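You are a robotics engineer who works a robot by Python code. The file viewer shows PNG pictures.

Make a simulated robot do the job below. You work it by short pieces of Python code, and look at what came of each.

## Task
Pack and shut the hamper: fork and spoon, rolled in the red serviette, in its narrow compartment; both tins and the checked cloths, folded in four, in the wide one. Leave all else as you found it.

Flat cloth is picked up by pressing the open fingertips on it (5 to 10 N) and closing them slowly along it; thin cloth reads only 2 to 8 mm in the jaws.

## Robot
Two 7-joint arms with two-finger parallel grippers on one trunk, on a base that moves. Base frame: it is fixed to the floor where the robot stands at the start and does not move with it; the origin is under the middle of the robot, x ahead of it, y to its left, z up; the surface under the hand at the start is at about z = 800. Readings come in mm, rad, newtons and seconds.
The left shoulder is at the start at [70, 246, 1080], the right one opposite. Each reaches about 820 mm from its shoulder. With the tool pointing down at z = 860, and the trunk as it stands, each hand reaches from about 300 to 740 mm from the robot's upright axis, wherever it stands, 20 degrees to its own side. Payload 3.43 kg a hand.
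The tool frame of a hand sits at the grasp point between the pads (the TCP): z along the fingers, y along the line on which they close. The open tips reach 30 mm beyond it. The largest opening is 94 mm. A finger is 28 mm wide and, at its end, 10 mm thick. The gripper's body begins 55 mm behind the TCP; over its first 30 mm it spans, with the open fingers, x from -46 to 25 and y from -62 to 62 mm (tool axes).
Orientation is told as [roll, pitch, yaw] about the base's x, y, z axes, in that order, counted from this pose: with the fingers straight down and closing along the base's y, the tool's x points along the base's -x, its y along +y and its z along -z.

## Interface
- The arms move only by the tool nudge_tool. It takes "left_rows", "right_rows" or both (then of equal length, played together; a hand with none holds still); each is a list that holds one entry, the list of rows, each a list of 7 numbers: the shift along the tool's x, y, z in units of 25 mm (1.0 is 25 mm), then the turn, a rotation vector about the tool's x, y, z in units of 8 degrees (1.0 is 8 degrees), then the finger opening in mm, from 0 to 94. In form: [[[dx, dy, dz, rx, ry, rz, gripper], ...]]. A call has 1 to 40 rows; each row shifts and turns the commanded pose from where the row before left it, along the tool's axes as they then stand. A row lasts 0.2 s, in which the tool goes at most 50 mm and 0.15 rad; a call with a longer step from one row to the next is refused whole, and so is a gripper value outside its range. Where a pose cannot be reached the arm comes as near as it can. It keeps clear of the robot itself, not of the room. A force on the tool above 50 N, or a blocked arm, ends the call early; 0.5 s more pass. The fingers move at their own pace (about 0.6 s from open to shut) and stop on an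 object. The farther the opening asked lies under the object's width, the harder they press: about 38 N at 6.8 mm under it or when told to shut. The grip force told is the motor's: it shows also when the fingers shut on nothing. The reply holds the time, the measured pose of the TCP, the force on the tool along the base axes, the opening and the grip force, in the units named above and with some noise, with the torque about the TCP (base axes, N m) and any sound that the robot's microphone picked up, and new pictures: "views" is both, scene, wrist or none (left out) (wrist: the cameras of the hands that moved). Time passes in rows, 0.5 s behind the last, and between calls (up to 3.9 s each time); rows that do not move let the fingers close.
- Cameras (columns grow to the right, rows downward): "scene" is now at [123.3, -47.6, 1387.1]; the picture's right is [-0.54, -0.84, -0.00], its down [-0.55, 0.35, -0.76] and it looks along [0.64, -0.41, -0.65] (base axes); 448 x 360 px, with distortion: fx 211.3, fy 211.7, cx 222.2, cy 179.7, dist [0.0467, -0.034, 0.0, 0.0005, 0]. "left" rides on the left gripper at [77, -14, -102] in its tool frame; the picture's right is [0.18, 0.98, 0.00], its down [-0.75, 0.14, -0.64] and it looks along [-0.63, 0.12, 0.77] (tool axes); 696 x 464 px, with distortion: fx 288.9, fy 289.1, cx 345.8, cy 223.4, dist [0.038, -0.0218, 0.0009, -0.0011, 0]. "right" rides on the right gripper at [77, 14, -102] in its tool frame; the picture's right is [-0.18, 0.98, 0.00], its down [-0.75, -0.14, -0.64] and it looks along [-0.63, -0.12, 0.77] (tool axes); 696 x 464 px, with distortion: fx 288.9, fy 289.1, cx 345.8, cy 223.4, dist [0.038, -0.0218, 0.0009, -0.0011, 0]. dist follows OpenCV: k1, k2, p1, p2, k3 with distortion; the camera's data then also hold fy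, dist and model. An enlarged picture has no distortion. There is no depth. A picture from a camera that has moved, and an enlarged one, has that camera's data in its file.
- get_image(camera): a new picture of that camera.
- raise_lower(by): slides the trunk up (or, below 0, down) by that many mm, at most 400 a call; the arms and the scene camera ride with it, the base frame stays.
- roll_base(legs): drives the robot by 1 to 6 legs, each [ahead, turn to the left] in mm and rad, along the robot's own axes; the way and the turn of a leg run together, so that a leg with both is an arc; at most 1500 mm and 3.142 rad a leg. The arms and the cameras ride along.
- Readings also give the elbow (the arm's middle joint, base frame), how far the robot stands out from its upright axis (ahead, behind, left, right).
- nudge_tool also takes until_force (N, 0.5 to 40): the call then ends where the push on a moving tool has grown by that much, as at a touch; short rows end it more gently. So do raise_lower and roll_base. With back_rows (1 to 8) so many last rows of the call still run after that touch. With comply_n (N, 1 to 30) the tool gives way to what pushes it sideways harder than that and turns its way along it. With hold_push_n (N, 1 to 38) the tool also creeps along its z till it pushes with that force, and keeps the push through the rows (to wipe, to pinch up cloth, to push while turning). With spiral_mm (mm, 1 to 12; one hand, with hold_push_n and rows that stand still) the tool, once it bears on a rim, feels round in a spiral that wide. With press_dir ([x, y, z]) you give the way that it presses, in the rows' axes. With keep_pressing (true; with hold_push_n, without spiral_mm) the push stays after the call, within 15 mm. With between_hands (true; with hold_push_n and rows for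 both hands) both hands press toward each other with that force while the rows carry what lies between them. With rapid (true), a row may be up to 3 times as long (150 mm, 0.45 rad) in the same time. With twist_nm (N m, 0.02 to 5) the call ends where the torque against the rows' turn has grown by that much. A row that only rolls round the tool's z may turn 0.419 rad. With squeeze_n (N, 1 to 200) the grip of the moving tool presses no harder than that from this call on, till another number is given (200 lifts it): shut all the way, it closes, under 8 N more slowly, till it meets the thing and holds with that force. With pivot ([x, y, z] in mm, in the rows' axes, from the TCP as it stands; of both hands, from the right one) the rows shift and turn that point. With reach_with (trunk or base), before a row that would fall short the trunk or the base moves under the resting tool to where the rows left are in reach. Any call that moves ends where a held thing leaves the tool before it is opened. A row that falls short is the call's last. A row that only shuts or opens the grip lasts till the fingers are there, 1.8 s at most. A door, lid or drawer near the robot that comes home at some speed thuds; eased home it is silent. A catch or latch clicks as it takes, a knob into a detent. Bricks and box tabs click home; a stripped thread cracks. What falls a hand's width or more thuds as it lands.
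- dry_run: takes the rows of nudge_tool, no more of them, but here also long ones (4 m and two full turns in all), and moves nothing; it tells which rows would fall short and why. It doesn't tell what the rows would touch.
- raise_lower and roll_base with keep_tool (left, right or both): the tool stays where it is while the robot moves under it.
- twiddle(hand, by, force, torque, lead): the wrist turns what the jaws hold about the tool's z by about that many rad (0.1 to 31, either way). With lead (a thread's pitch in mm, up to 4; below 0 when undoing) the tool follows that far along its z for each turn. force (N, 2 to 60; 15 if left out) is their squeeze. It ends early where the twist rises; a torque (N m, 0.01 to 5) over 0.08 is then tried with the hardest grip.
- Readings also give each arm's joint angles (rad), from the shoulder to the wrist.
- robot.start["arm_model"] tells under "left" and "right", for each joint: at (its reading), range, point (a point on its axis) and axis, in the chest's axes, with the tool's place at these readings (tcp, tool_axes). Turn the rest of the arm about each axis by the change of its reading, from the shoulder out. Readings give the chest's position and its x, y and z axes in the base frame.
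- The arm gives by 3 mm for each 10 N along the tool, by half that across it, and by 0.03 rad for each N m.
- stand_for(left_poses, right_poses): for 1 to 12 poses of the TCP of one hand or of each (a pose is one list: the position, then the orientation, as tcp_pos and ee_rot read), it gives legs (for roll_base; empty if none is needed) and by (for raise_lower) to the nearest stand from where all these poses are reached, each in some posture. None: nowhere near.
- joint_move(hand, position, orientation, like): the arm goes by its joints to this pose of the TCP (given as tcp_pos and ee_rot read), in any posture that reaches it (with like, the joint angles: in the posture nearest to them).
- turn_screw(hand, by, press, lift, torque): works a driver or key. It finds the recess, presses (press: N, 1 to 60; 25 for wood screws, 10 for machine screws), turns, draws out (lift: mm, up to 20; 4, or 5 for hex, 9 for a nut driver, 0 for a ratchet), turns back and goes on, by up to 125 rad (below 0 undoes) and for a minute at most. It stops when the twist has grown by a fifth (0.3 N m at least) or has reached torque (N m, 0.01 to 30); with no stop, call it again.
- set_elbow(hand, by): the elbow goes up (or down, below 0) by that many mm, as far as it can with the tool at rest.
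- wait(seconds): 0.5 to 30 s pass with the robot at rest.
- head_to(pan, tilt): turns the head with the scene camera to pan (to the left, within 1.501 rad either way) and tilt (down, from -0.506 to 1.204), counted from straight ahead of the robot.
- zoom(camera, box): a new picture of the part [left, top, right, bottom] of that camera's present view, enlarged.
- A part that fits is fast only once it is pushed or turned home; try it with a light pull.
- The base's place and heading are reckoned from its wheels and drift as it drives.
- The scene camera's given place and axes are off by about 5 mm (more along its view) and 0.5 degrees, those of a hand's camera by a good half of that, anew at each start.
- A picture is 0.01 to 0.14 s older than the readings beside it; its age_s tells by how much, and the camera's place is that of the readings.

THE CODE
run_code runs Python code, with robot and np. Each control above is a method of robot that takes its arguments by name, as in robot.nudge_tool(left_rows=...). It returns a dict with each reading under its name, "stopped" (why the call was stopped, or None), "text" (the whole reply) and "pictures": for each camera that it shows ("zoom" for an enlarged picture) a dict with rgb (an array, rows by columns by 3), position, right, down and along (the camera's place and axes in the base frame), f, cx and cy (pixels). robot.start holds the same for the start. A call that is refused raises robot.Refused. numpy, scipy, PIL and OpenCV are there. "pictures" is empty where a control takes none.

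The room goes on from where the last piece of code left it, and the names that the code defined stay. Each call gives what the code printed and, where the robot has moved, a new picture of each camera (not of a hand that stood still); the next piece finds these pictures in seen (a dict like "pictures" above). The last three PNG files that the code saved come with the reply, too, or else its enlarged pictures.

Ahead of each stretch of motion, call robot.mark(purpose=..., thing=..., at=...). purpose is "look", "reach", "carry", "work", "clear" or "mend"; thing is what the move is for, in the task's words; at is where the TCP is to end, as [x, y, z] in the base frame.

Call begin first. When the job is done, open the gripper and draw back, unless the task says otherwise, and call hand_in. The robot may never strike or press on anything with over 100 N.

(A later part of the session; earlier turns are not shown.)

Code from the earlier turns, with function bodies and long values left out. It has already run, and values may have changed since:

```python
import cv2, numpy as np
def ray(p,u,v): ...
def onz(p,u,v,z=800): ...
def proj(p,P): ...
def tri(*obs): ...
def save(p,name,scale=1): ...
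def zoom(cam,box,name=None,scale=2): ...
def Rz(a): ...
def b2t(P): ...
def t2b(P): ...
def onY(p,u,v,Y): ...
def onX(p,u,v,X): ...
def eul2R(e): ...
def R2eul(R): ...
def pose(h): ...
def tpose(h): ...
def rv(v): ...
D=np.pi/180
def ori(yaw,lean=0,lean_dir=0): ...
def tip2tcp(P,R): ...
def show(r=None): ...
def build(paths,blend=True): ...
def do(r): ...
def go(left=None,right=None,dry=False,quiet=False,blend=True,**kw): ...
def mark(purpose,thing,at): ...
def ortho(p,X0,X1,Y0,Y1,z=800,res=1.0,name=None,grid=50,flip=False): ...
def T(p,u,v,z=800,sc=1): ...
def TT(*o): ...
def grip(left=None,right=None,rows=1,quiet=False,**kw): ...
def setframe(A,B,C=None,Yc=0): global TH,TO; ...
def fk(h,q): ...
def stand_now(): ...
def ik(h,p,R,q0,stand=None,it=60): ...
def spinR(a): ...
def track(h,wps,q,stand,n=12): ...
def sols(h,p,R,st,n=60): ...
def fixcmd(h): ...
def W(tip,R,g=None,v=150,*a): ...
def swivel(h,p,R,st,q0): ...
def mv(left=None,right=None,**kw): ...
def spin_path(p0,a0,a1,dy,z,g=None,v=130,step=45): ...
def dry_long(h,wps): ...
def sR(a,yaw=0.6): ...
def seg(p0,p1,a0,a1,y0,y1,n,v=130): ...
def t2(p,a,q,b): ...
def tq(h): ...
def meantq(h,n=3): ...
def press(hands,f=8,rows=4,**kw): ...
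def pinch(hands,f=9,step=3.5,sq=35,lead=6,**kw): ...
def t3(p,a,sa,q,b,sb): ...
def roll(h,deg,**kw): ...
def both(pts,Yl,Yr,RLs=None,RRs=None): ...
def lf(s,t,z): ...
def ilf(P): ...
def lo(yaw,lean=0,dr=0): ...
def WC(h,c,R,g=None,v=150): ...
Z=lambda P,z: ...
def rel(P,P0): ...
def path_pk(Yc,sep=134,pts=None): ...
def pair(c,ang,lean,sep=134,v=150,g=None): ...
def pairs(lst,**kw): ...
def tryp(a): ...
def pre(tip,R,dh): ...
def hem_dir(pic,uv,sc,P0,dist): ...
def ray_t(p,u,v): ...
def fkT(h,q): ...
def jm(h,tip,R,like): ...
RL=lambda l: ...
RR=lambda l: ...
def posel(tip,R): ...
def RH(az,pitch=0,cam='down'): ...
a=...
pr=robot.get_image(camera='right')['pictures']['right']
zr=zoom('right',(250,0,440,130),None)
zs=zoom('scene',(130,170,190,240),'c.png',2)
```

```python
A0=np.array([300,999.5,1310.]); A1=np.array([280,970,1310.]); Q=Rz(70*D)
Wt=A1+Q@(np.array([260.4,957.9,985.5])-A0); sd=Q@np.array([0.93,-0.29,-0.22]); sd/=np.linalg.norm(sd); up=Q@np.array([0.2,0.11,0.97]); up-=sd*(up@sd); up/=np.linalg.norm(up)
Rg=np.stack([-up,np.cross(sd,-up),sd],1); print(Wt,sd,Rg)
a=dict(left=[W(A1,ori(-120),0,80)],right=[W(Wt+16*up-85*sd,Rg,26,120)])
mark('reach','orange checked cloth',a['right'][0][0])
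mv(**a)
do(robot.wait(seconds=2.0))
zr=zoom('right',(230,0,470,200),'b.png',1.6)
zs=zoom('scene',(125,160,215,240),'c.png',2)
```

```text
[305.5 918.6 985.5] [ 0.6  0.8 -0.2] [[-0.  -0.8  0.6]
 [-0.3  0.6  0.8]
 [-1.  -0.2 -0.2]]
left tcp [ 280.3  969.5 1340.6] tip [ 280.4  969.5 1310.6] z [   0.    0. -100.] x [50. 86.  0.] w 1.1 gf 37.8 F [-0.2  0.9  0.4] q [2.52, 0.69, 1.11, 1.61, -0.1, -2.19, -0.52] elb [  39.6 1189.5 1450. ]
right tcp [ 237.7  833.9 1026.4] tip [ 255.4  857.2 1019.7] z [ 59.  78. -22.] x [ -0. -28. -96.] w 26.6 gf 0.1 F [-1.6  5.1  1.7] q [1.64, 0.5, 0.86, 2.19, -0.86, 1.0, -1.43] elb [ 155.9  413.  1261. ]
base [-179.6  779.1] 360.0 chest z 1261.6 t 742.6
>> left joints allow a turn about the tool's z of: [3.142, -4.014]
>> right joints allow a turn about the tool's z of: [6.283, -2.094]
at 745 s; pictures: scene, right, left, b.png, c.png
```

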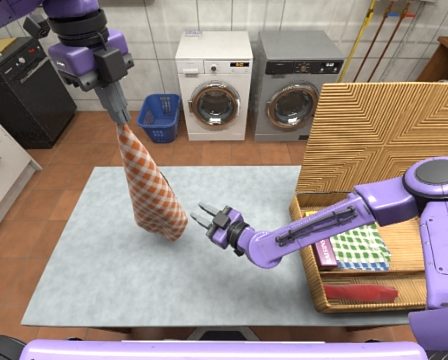

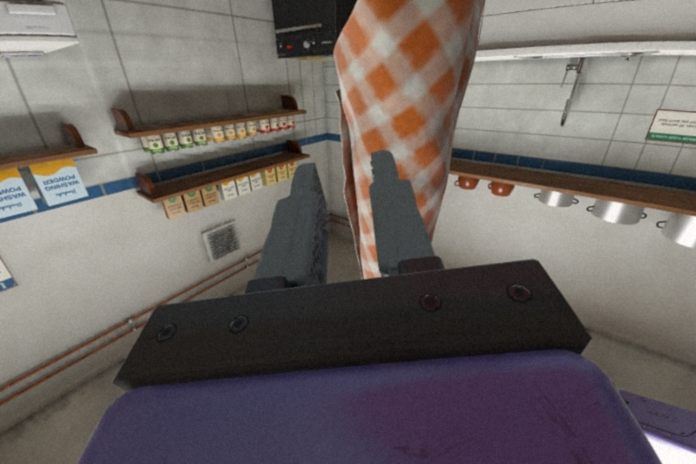

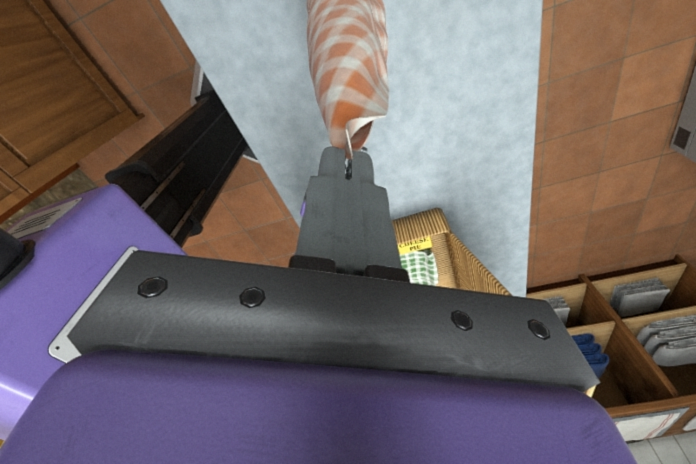

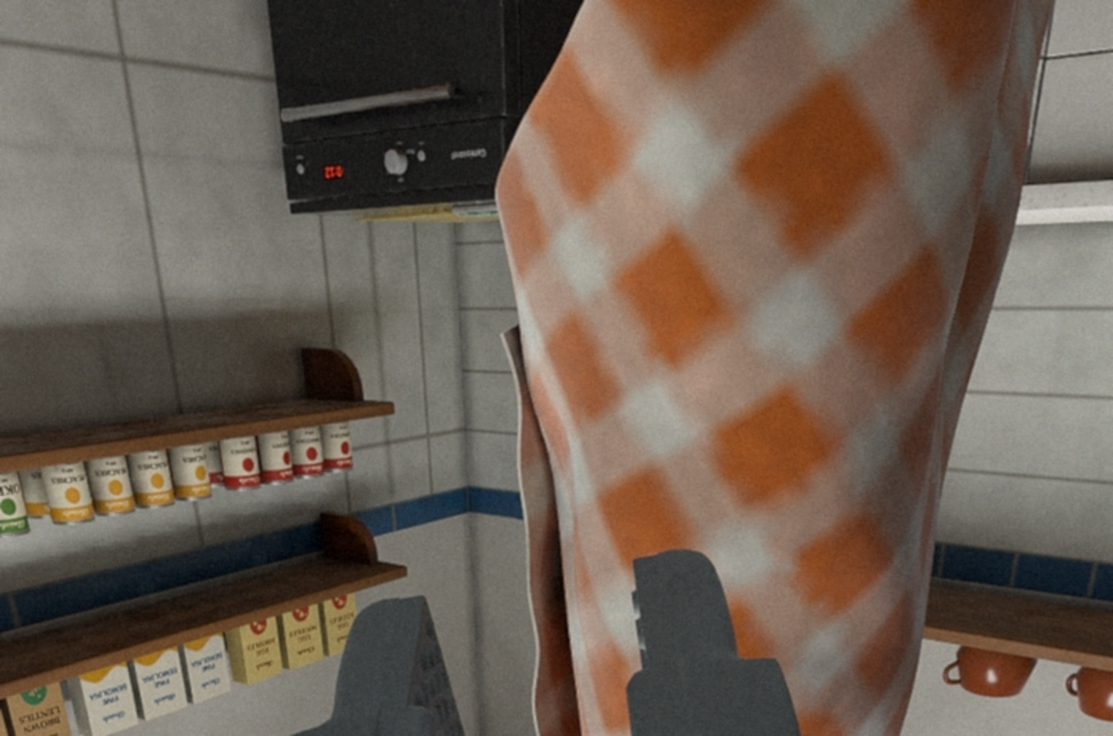

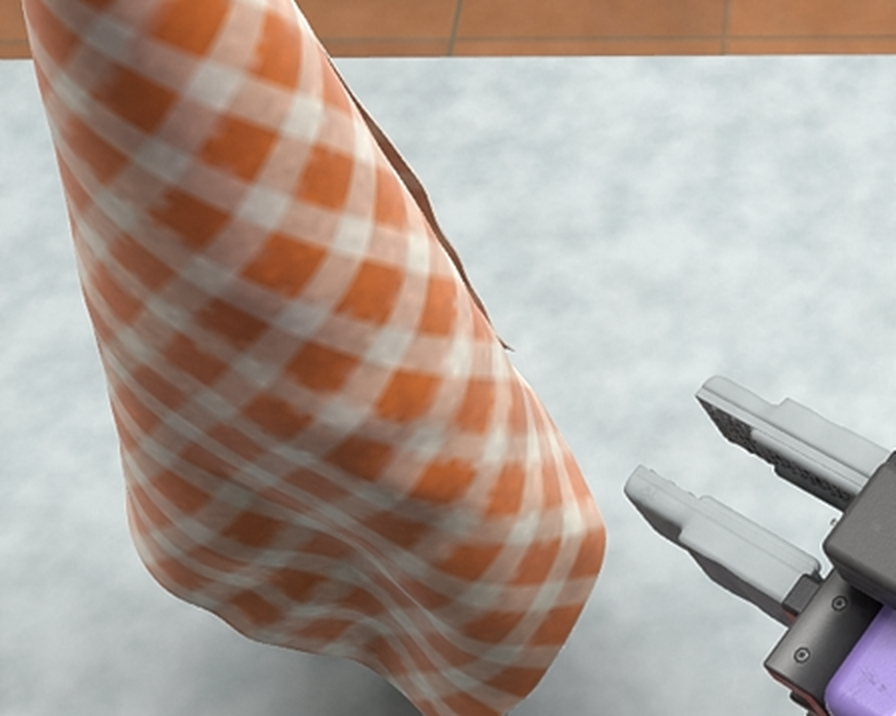

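```python
Wm=t3(zs,(514,350),2,zr,(502,333),1.6); print(Wm, Wt)
print('bulge',t3(zs,(604,540),2,zr,(497,185),1.6))
pR,RR_=tpose('right'); print('tool coords of W from tip',RR_.T@(Wm[0]-(pR+30*RR_[:,2])))
pl=robot.get_image(camera='left')['pictures']['left']
zl=zoom('left',(270,0,430,180),'a.png',1.5)
```

```text
(array([317.5, 922.6, 984.2]), [2.3, 2.3]) [305.5 918.6 985.5]
bulge (array([267.2, 880.6, 959.2]), [10.5, 10.5])
tool coords of W from tip [15.8 -7.4 95.3]
at 745 s; pictures: a.png
```

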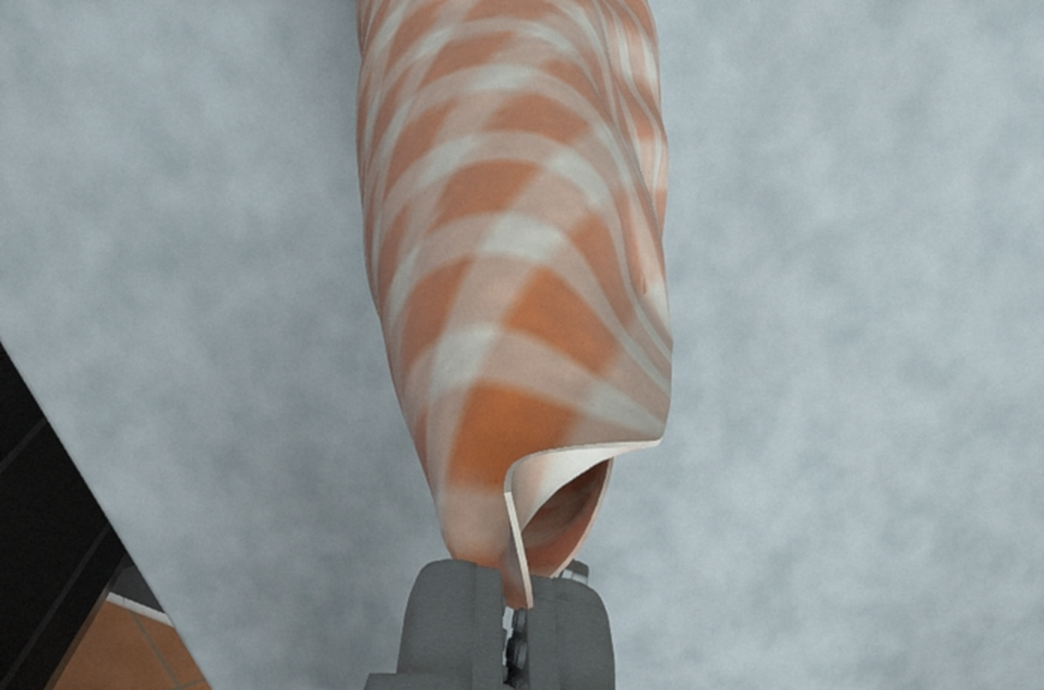

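```python
Wc=Wm[0]
sd=np.array([np.cos(70*D),np.sin(70*D),-0.18]); sd/=np.linalg.norm(sd); up=np.array([-0.05,0.2,0.98]); up-=sd*(up@sd); up/=np.linalg.norm(up)
Rg=np.stack([-up,np.cross(sd,-up),sd],1); yv=Rg[:,1]
mark('reach','orange checked cloth',tip2tcp(Wc+13*up+22*sd,Rg))
mv(right=[W(Wc+13*up-70*sd-6*yv,Rg,22,80),W(Wc+13*up-25*sd-4*yv,Rg,22,60)])
do(robot.wait(seconds=0.7))
zr=zoom('right',(260,50,440,210),'b.png',1.6)
zs=zoom('scene',(150,175,210,235),'c.png',2)
```

```text
left tcp [ 280.5  970.  1340.4] tip [ 280.6  970.  1310.4] z [   0.    0. -100.] x [50. 87.  0.] w 1.1 gf 38.5 F [0.2 0.8 0.4] q [2.52, 0.69, 1.11, 1.6, -0.09, -2.2, -0.51] elb [  39.1 1188.1 1448. ]
right tcp [ 302.4  873.2 1007.9] tip [ 312.5  900.9 1002.6] z [ 34.  93. -18.] x [  5. -20. -98.] w 23.6 gf 0.0 F [-1.3  5.3  1.4] q [1.49, 0.46, 1.02, 1.77, -1.48, 0.47, -0.6] elb [ 158.8  425.5 1222. ]
base [-179.6  779.1] 360.0 chest z 1259.5 t 746.9
>> right joints allow a turn about the tool's z of: [6.283, -2.443]
at 748 s; pictures: scene, right, b.png, c.png
```

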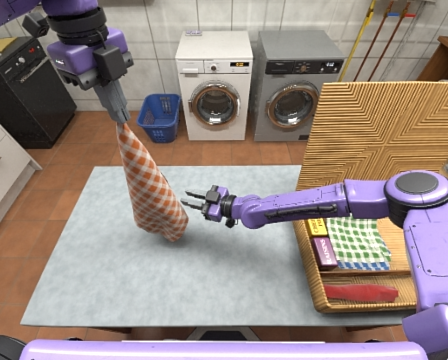

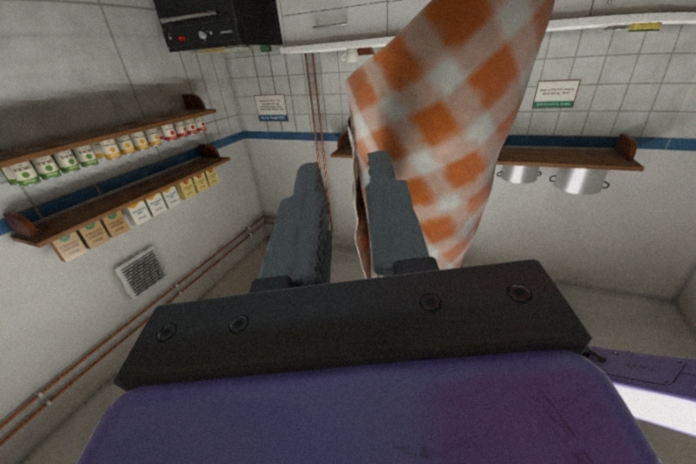

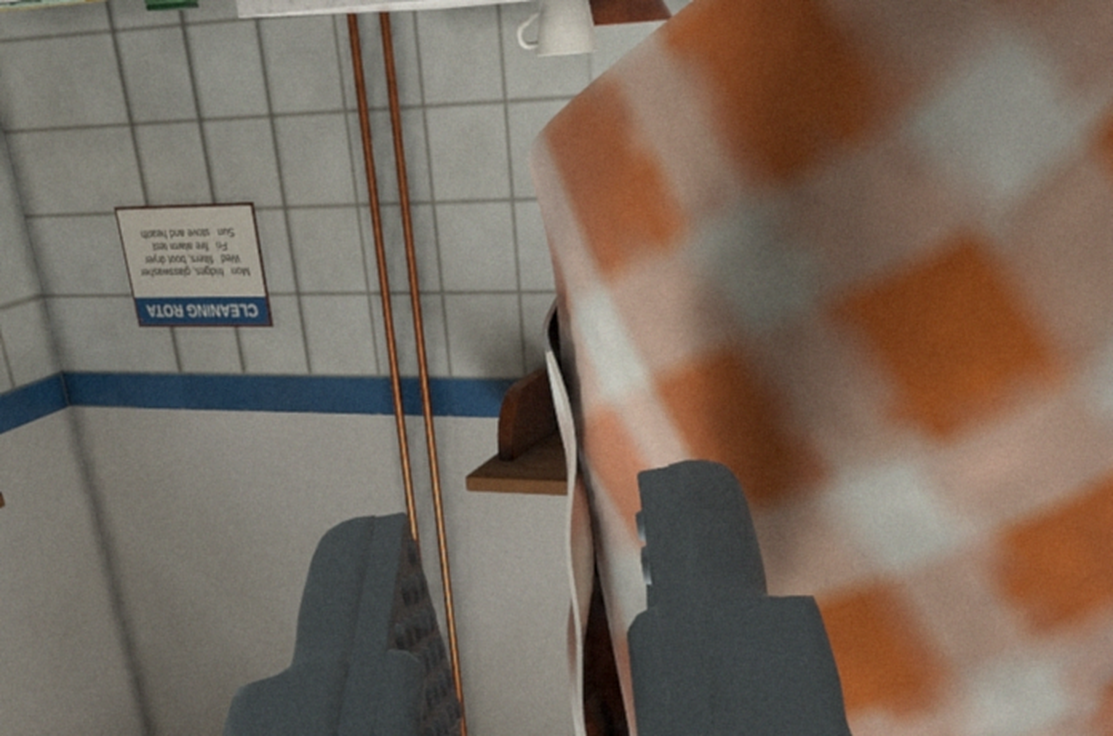

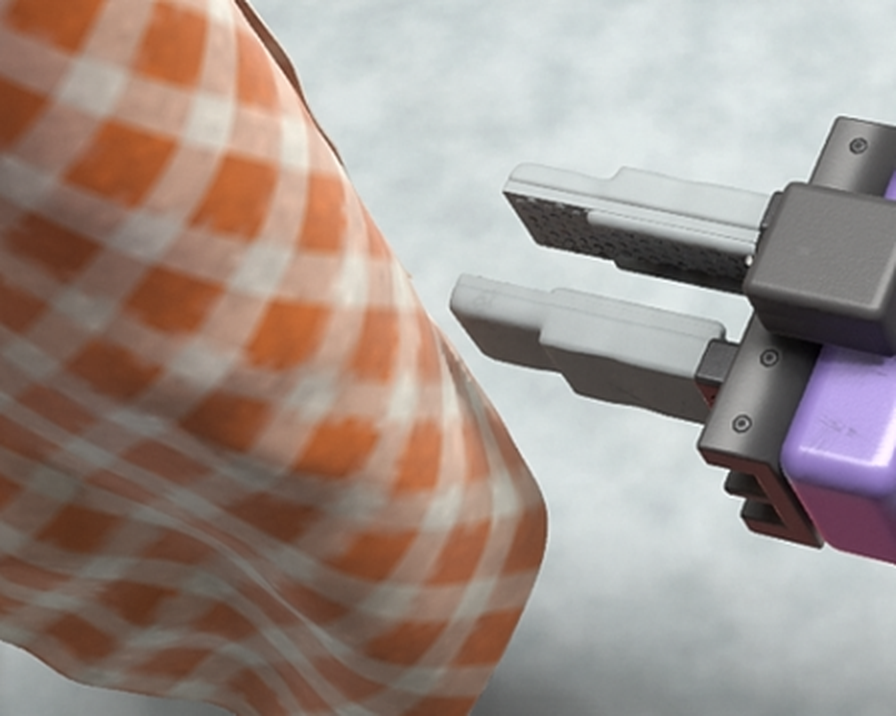

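```python
pR,RR_=tpose('right'); tipR=pR+30*RR_[:,2]
Wm=t3(zs,(412,278),2,zr,(548,352),1.6); print(Wm,RR_.T@(Wm[0]-tipR))
sc_or=[(330,445),(285,335),(230,425),(420,465),(325,215),(240,210),(455,545),(365,560),(380,330),(125,180),(165,55),(262,90),(510,560)]
for b_ in [(735,425),(945,335),(790,90),(605,175),(870,660),(612,450),(1050,560)]:
    res=sorted([(t3(zs,a_,2,zr,b_,1.6)[1][0],a_) for a_ in sc_or])[:3]
    print(b_,[(e,a_,np.round(RR_.T@(t3(zs,a_,2,zr,b_,1.6)[0]-tipR))) for e,a_ in res])
```

```text
(array([319.8, 923.5, 983.5]), [1.5, 1.5]) [14.3  2.4 26.8]
(735, 425) [(1.5, (380, 330), array([ 4., 23., 21.])), (3.0, (285, 335), array([-5., 29., 42.])), (9.0, (125, 180), array([-31.,  21.,  87.]))]
(945, 335) [(1.0, (230, 425), array([-0., 56., 47.])), (1.3, (330, 445), array([10., 51., 24.])), (1.8, (420, 465), array([19., 47.,  3.]))]
(790, 90) [(3.6, (330, 445), array([36., 40., 42.])), (3.7, (230, 425), array([29., 43., 69.])), (3.8, (420, 465), array([42., 37., 17.]))]
(605, 175) [(1.4, (380, 330), array([30., 12., 39.])), (3.4, (285, 335), array([25., 17., 62.])), (9.4, (125, 180), array([  5.,   5., 118.]))]
(870, 660) [(1.8, (285, 335), array([-33.,  42.,  21.])), (2.3, (380, 330), array([-22.,  35.,   4.])), (9.7, (125, 180), array([-65.,  37.,  59.]))]
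(612, 450) [(1.1, (240, 210), array([-17.,   7.,  63.])), (1.3, (125, 180), array([-29.,   9.,  91.])), (5.0, (325, 215), array([-9.,  4., 44.]))]
(1050, 560) [(0.6, (230, 425), array([-26.,  66.,  28.])), (0.9, (330, 445), array([-13.,  60.,   8.])), (1.5, (420, 465), array([ -2.,  55., -10.]))]
at 748 s; pictures: none, as the robot has not moved
```

```python
x_,y_,z_=RR_.T
mv(right=[W(tipR-5.5*y_+12*z_+1*x_,RR_,23,40),W(tipR-5.5*y_+34*z_+1*x_,RR_,23,40),W(tipR-4*y_+52*z_+1*x_,RR_,23,40)])
zr=zoom('right',(260,80,440,240),'b.png',1.6)
zs=zoom('scene',(150,170,210,230),'c.png',2)
```

```text
left tcp [ 280.6  970.1 1340.3] tip [ 280.6  970.2 1310.3] z [   0.    0. -100.] x [50. 87.  0.] w 1.1 gf 38.2 F [0.1 1.  0.4] q [2.52, 0.69, 1.11, 1.6, -0.09, -2.2, -0.51] elb [  40.  1188.6 1449. ]
right tcp [323.5 919.9 998.1] tip [333.6 947.6 992.8] z [ 34.  92. -18.] x [  5. -20. -98.] w 23.6 gf 0.0 F [-1.1  5.1  1.9] q [1.43, 0.3, 1.07, 1.58, -1.48, 0.45, -0.54] elb [ 170.   471.8 1207. ]
base [-179.6  779.1] 360.0 chest z 1260.4 t 749.7
>> right joints allow a turn about the tool's z of: [3.491, -2.618]
at 750 s; pictures: scene, right, b.png, c.png
```

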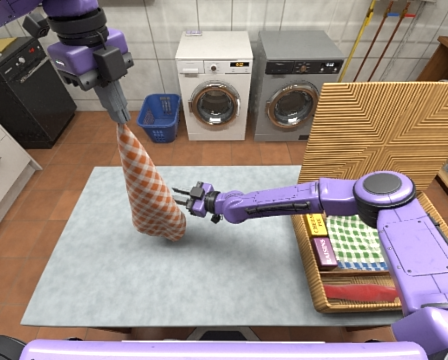

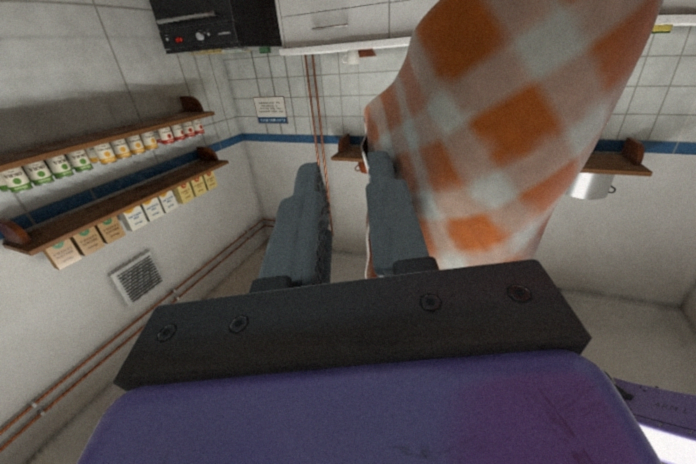

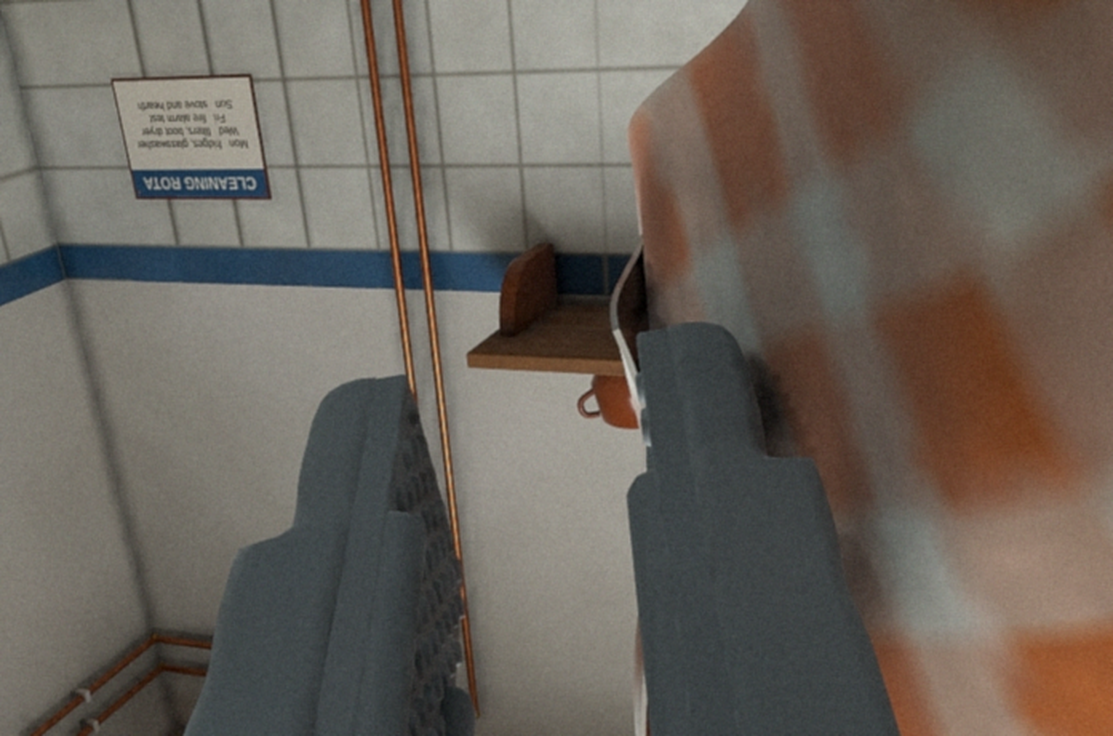

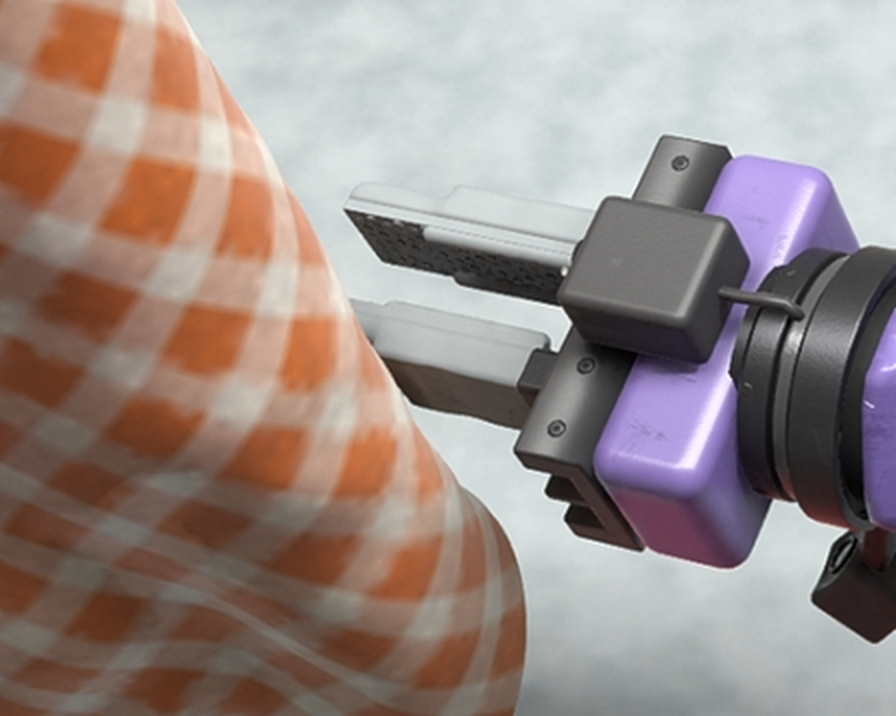

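```python
pR,RR_=tpose('right'); tipR=pR+30*RR_[:,2]
for z in (982,984,986,989):
    P=T(zr,615,332,z=z,sc=1.6); print(z,P,RR_.T@(P-tipR))
zr=zoom('right',(330,110,410,200),'b.png',1.6)
```

```text
982 [326.2 953.6 982. ] [ 9.1 10.1  4.9]
984 [328.3 960.1 984. ] [ 5.9  9.9 11.3]
986 [330.5 966.6 986. ] [ 2.7  9.7 17.7]
989 [333.8 976.3 989. ] [-2.   9.5 27.3]
at 751 s; pictures: b.png
```

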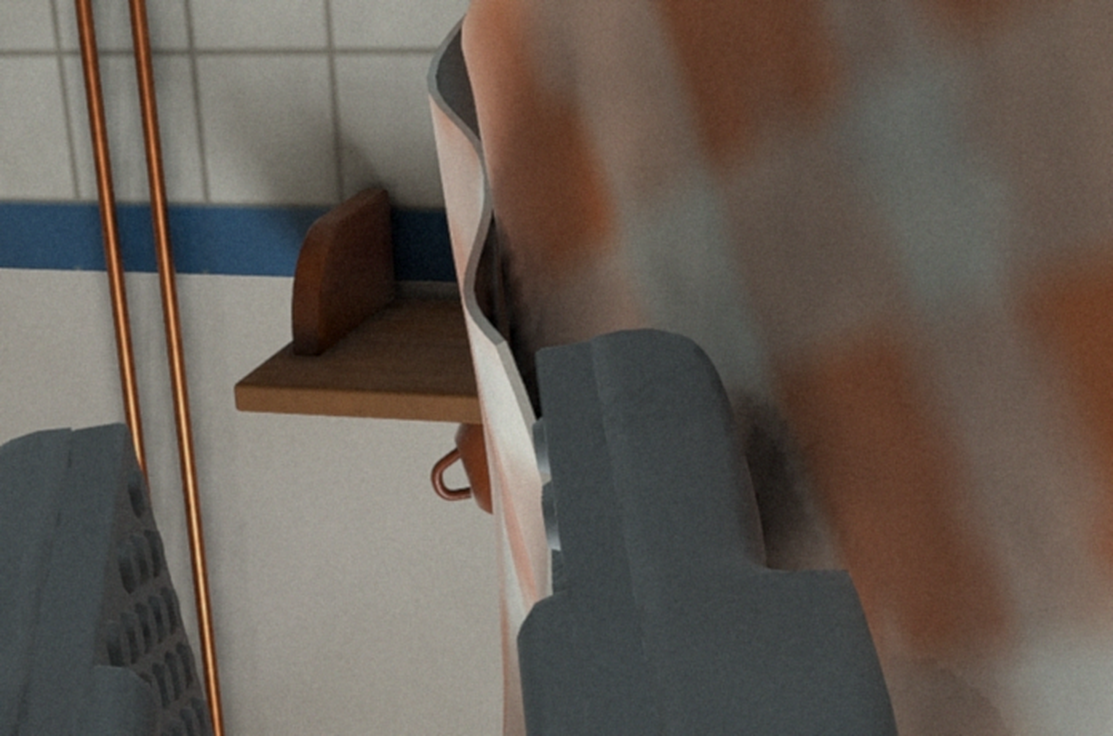

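```python
x_,y_,z_=RR_.T
Rg2=RR_@Rz(-12*D); print('top dir',RR_.T@(-Rg2[:,0]))
if (RR_.T@(-Rg2[:,0]))[1]<0: Rg2=RR_@Rz(12*D)
mark('mend','orange checked cloth',pR)
base_tip=tipR.copy()
mv(right=[W(tipR-38*z_+4*y_+2*x_,Rg2,26,50)])
do(robot.wait(seconds=1.2))
zr=zoom('right',(300,90,420,210),'b.png',1.6)
zs=zoom('scene',(150,175,210,235),'c.png',2)
```

```text
top dir [-1.   0.2 -0. ]
left tcp [ 280.6  970.1 1340.4] tip [ 280.6  970.2 1310.4] z [   0.    0. -100.] x [50. 87.  0.] w 1.1 gf 38.4 F [-0.3  0.6  0.6] q [2.52, 0.69, 1.11, 1.6, -0.09, -2.2, -0.51] elb [  40.  1188.6 1449. ]
right tcp [ 307.3  885.9 1002.7] tip [317.4 913.7 997.3] z [ 34.  92. -18.] x [ 24. -27. -93.] w 26.6 gf 0.0 F [-0.7  5.3  1.6] q [1.48, 0.41, 1.02, 1.72, -1.47, 0.48, -0.81] elb [ 163.1  439.7 1220. ]
base [-179.6  779.1] 360.0 chest z 1260.4 t 753.0
>> right joints allow a turn about the tool's z of: [6.283, -2.269]
at 755 s; pictures: scene, right, b.png, c.png
```

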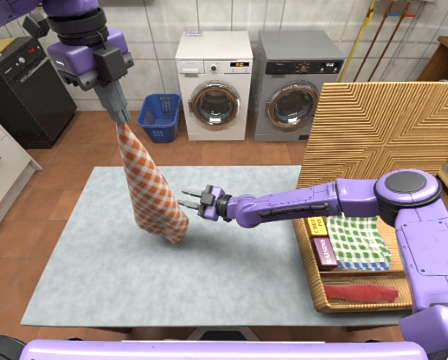

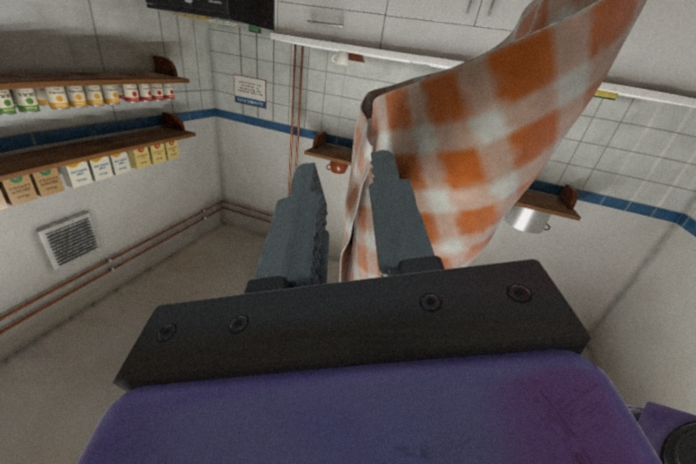

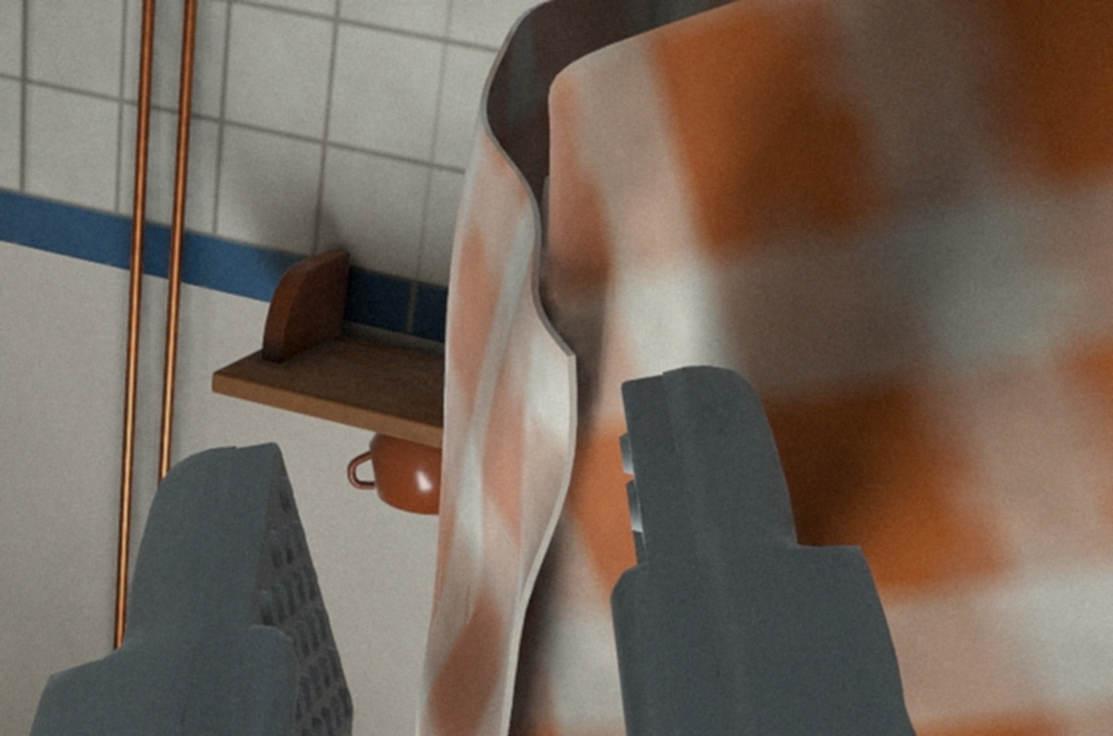

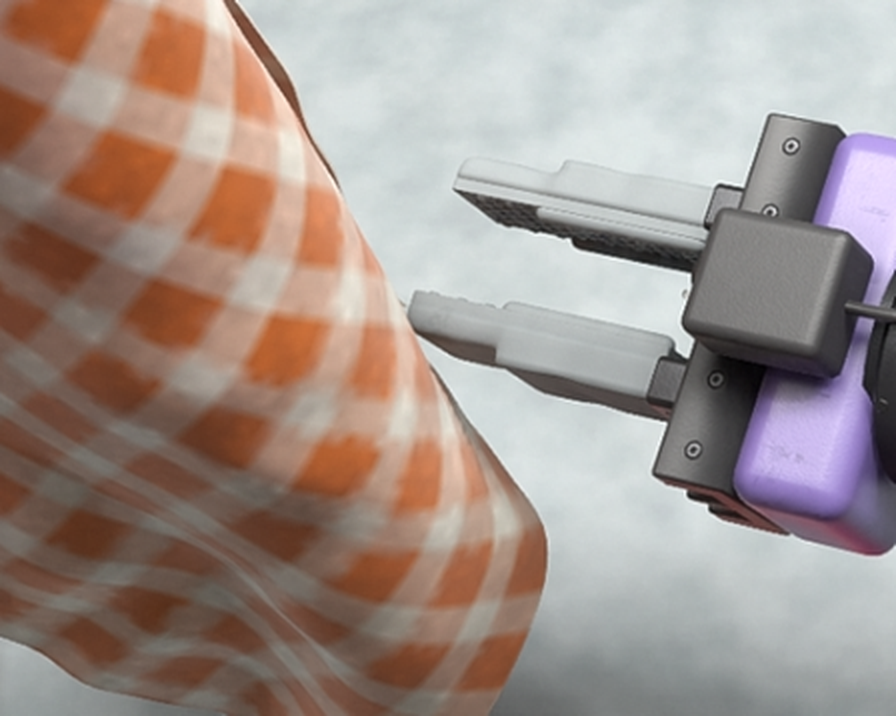

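```python
pR,RR_=tpose('right'); tipR=pR+30*RR_[:,2]; x_,y_,z_=RR_.T
mark('reach','orange checked cloth',pR+36*z_-20*x_)
mv(right=[W(tipR-20*x_,RR_,26,60),W(tipR-20*x_+38*z_+1*y_,RR_,26,90)])
zr=zoom('right',(300,90,420,230),'b.png',1.6)
zs=zoom('scene',(150,170,210,230),'c.png',2)
```

```text
left tcp [ 280.5  970.  1340.4] tip [ 280.6  970.  1310.4] z [   0.    0. -100.] x [50. 87.  0.] w 1.1 gf 38.3 F [0.2 0.7 0. ] q [2.52, 0.69, 1.11, 1.6, -0.09, -2.2, -0.51] elb [  39.1 1188.1 1448. ]
right tcp [ 314.5  927.  1015. ] tip [ 324.7  954.8 1009.7] z [ 34.  92. -18.] x [ 24. -27. -93.] w 26.6 gf 0.0 F [-0.9  5.7  1.6] q [1.49, 0.29, 1.06, 1.64, -1.33, 0.45, -0.86] elb [ 172.7  473.1 1221. ]
base [-179.6  779.1] 360.0 chest z 1259.4 t 756.7
>> right joints allow a turn about the tool's z of: [6.283, -2.443]
at 758 s; pictures: scene, right, b.png, c.png
```

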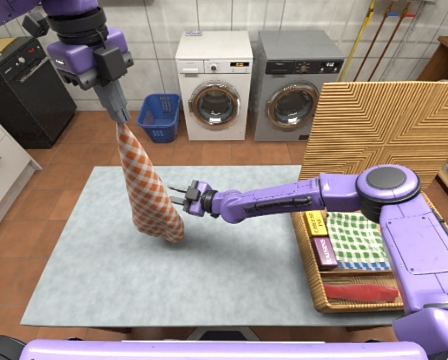

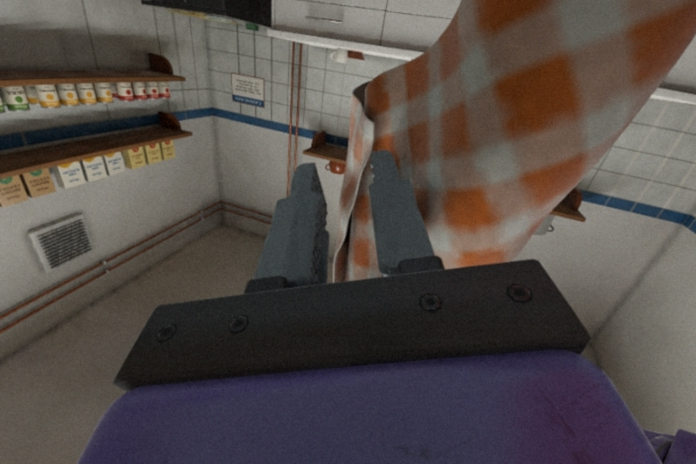

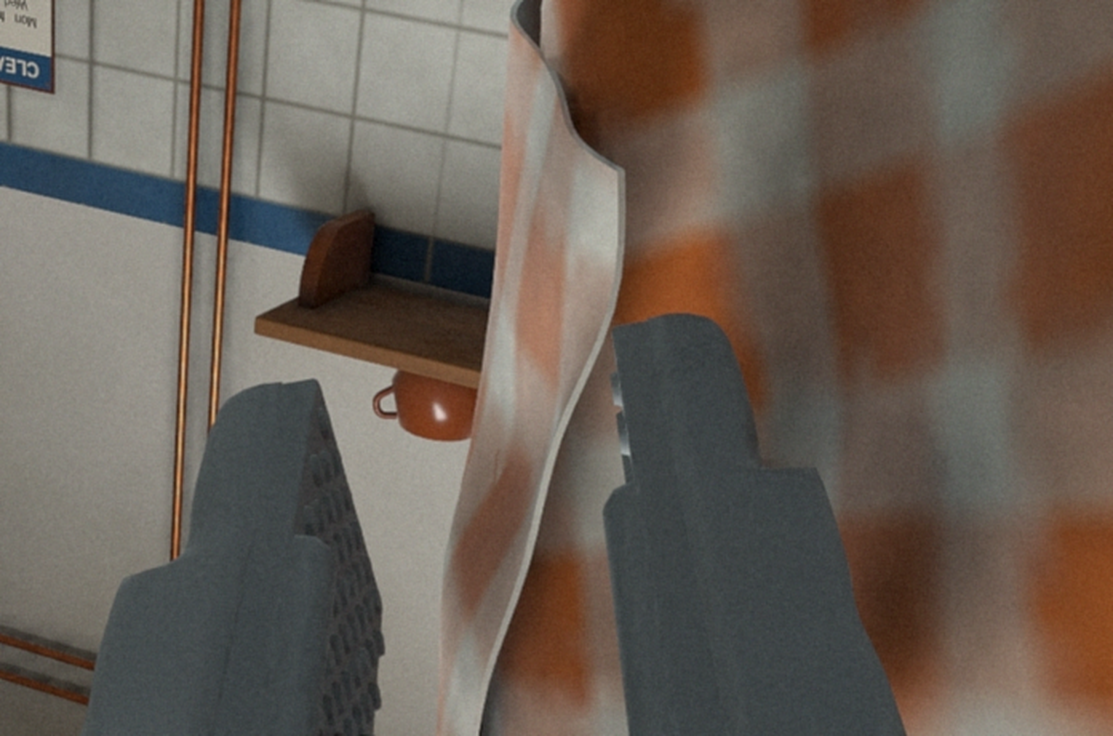

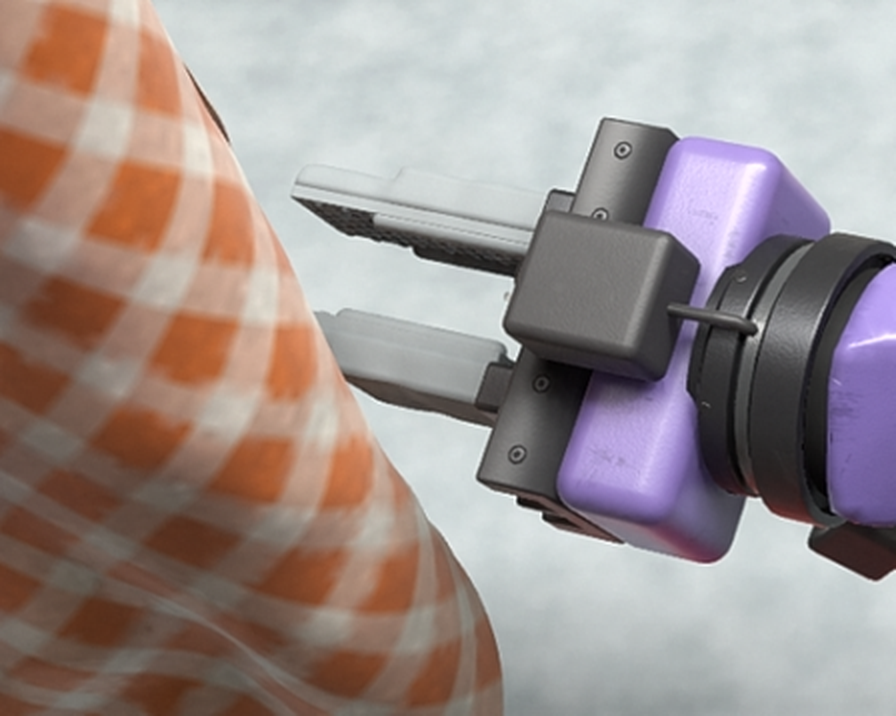

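```python
pR,RR_=tpose('right'); tipR=pR+30*RR_[:,2]
for z in (982,984,986,989):
    P=T(zr,620,170,z=z,sc=1.6); print(z,P,RR_.T@(P-tipR))
zl=zoom('left',(270,0,430,200),'a.png',1.5)
zr2=zoom('right',(330,0,696,280),'b.png',1.6)
```

```text
982 [317.3 959.9 982. ] [22.6 16.9  7.2]
984 [319.8 971.5 984. ] [18.3 17.1 18.4]
986 [322.3 983.1 986. ] [13.9 17.4 29.6]
989 [ 326.  1000.5  989. ] [ 7.4 17.7 46.4]
at 758 s; pictures: a.png, b.png
```

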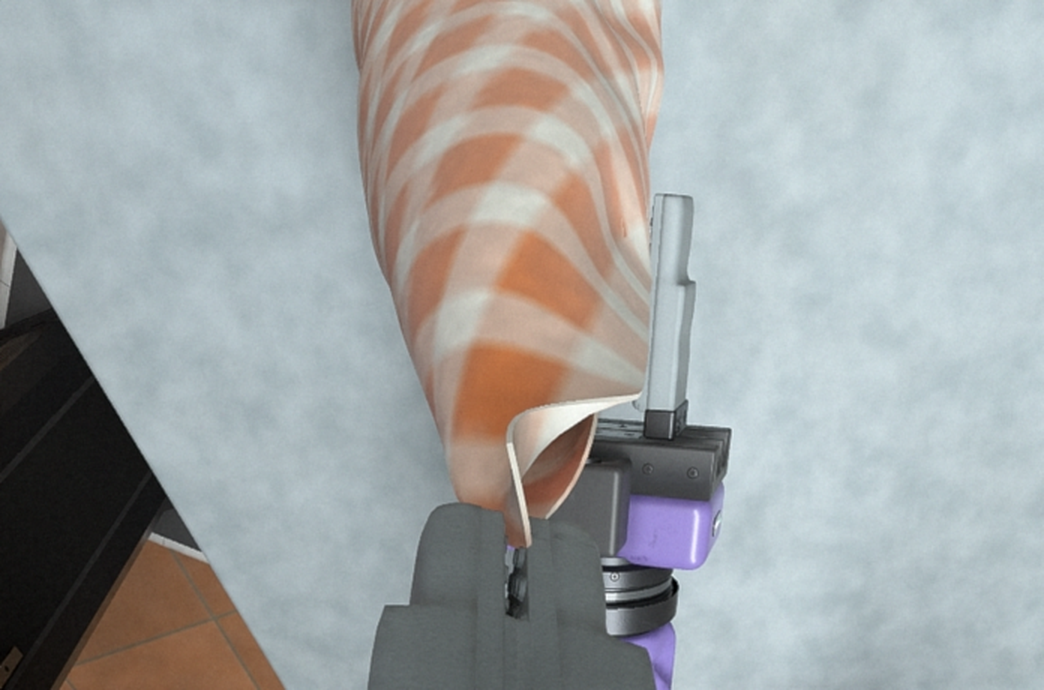

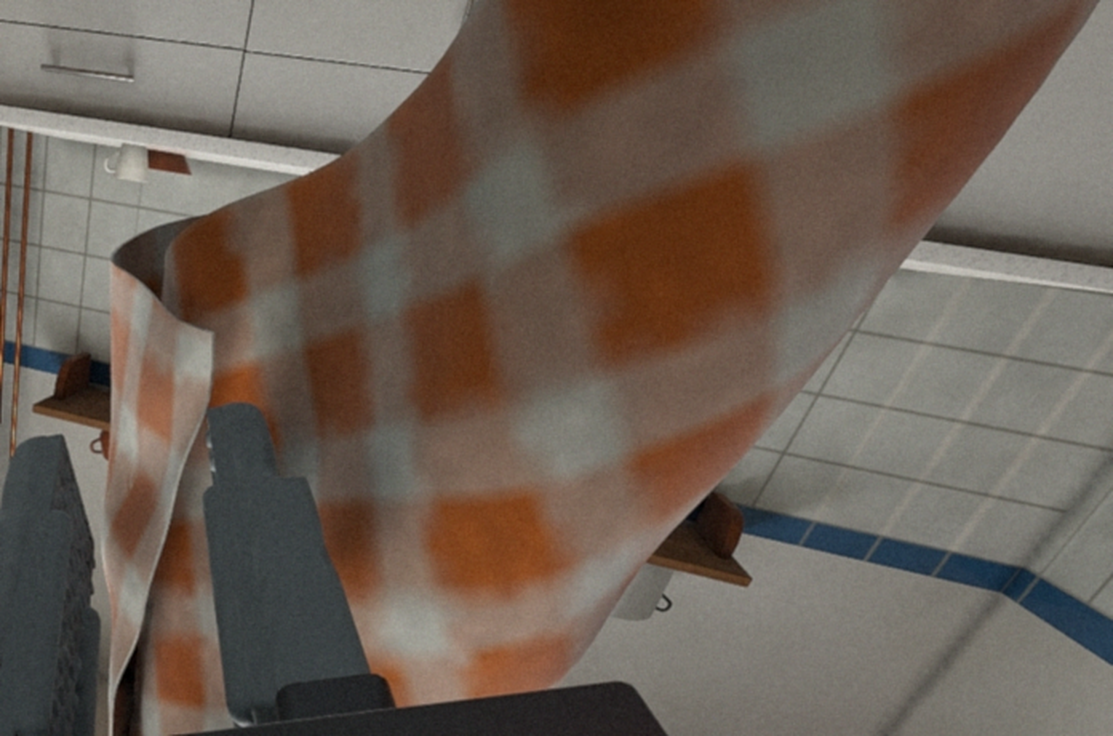

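```python
x_,y_,z_=RR_.T
Rh=RH(65,0)
mark('mend','orange checked cloth',tip2tcp((280,885,1185),Rh))
mv(right=[W(tipR-50*z_-12*y_,RR_,26,100),W((300,880,1090),Rh,22,130),W((280,885,1185),Rh,20,130)])
do(robot.wait(seconds=1.5))
zr=zoom('right',(230,0,470,270),'b.png',1.6)
zs=zoom('scene',(100,105,200,205),'c.png',2)
zl=zoom('left',(270,40,450,200),'a.png',1.5)
```

```text
left tcp [ 280.4  969.9 1340.4] tip [ 280.5  970.  1310.4] z [   0.    0. -100.] x [50. 87.  0.] w 1.1 gf 37.7 F [-0.1  0.9  0. ] q [2.52, 0.69, 1.11, 1.6, -0.09, -2.2, -0.51] elb [  39.1 1188.1 1448. ]
right tcp [ 267.   858.2 1184.5] tip [ 279.7  885.4 1184.5] z [42. 91. -0.] x [   0.   -0. -100.] w 20.5 gf 0.1 F [-1.1  5.7  2.5] q [1.82, 0.65, 1.1, 2.19, -0.94, 0.59, -0.89] elb [ 132.9  377.7 1307. ]
base [-179.6  779.1] 360.0 chest z 1259.6 t 761.2
>> right joints allow a turn about the tool's z of: [6.283, -2.793]
at 763 s; pictures: scene, right, b.png, c.png, a.png
```

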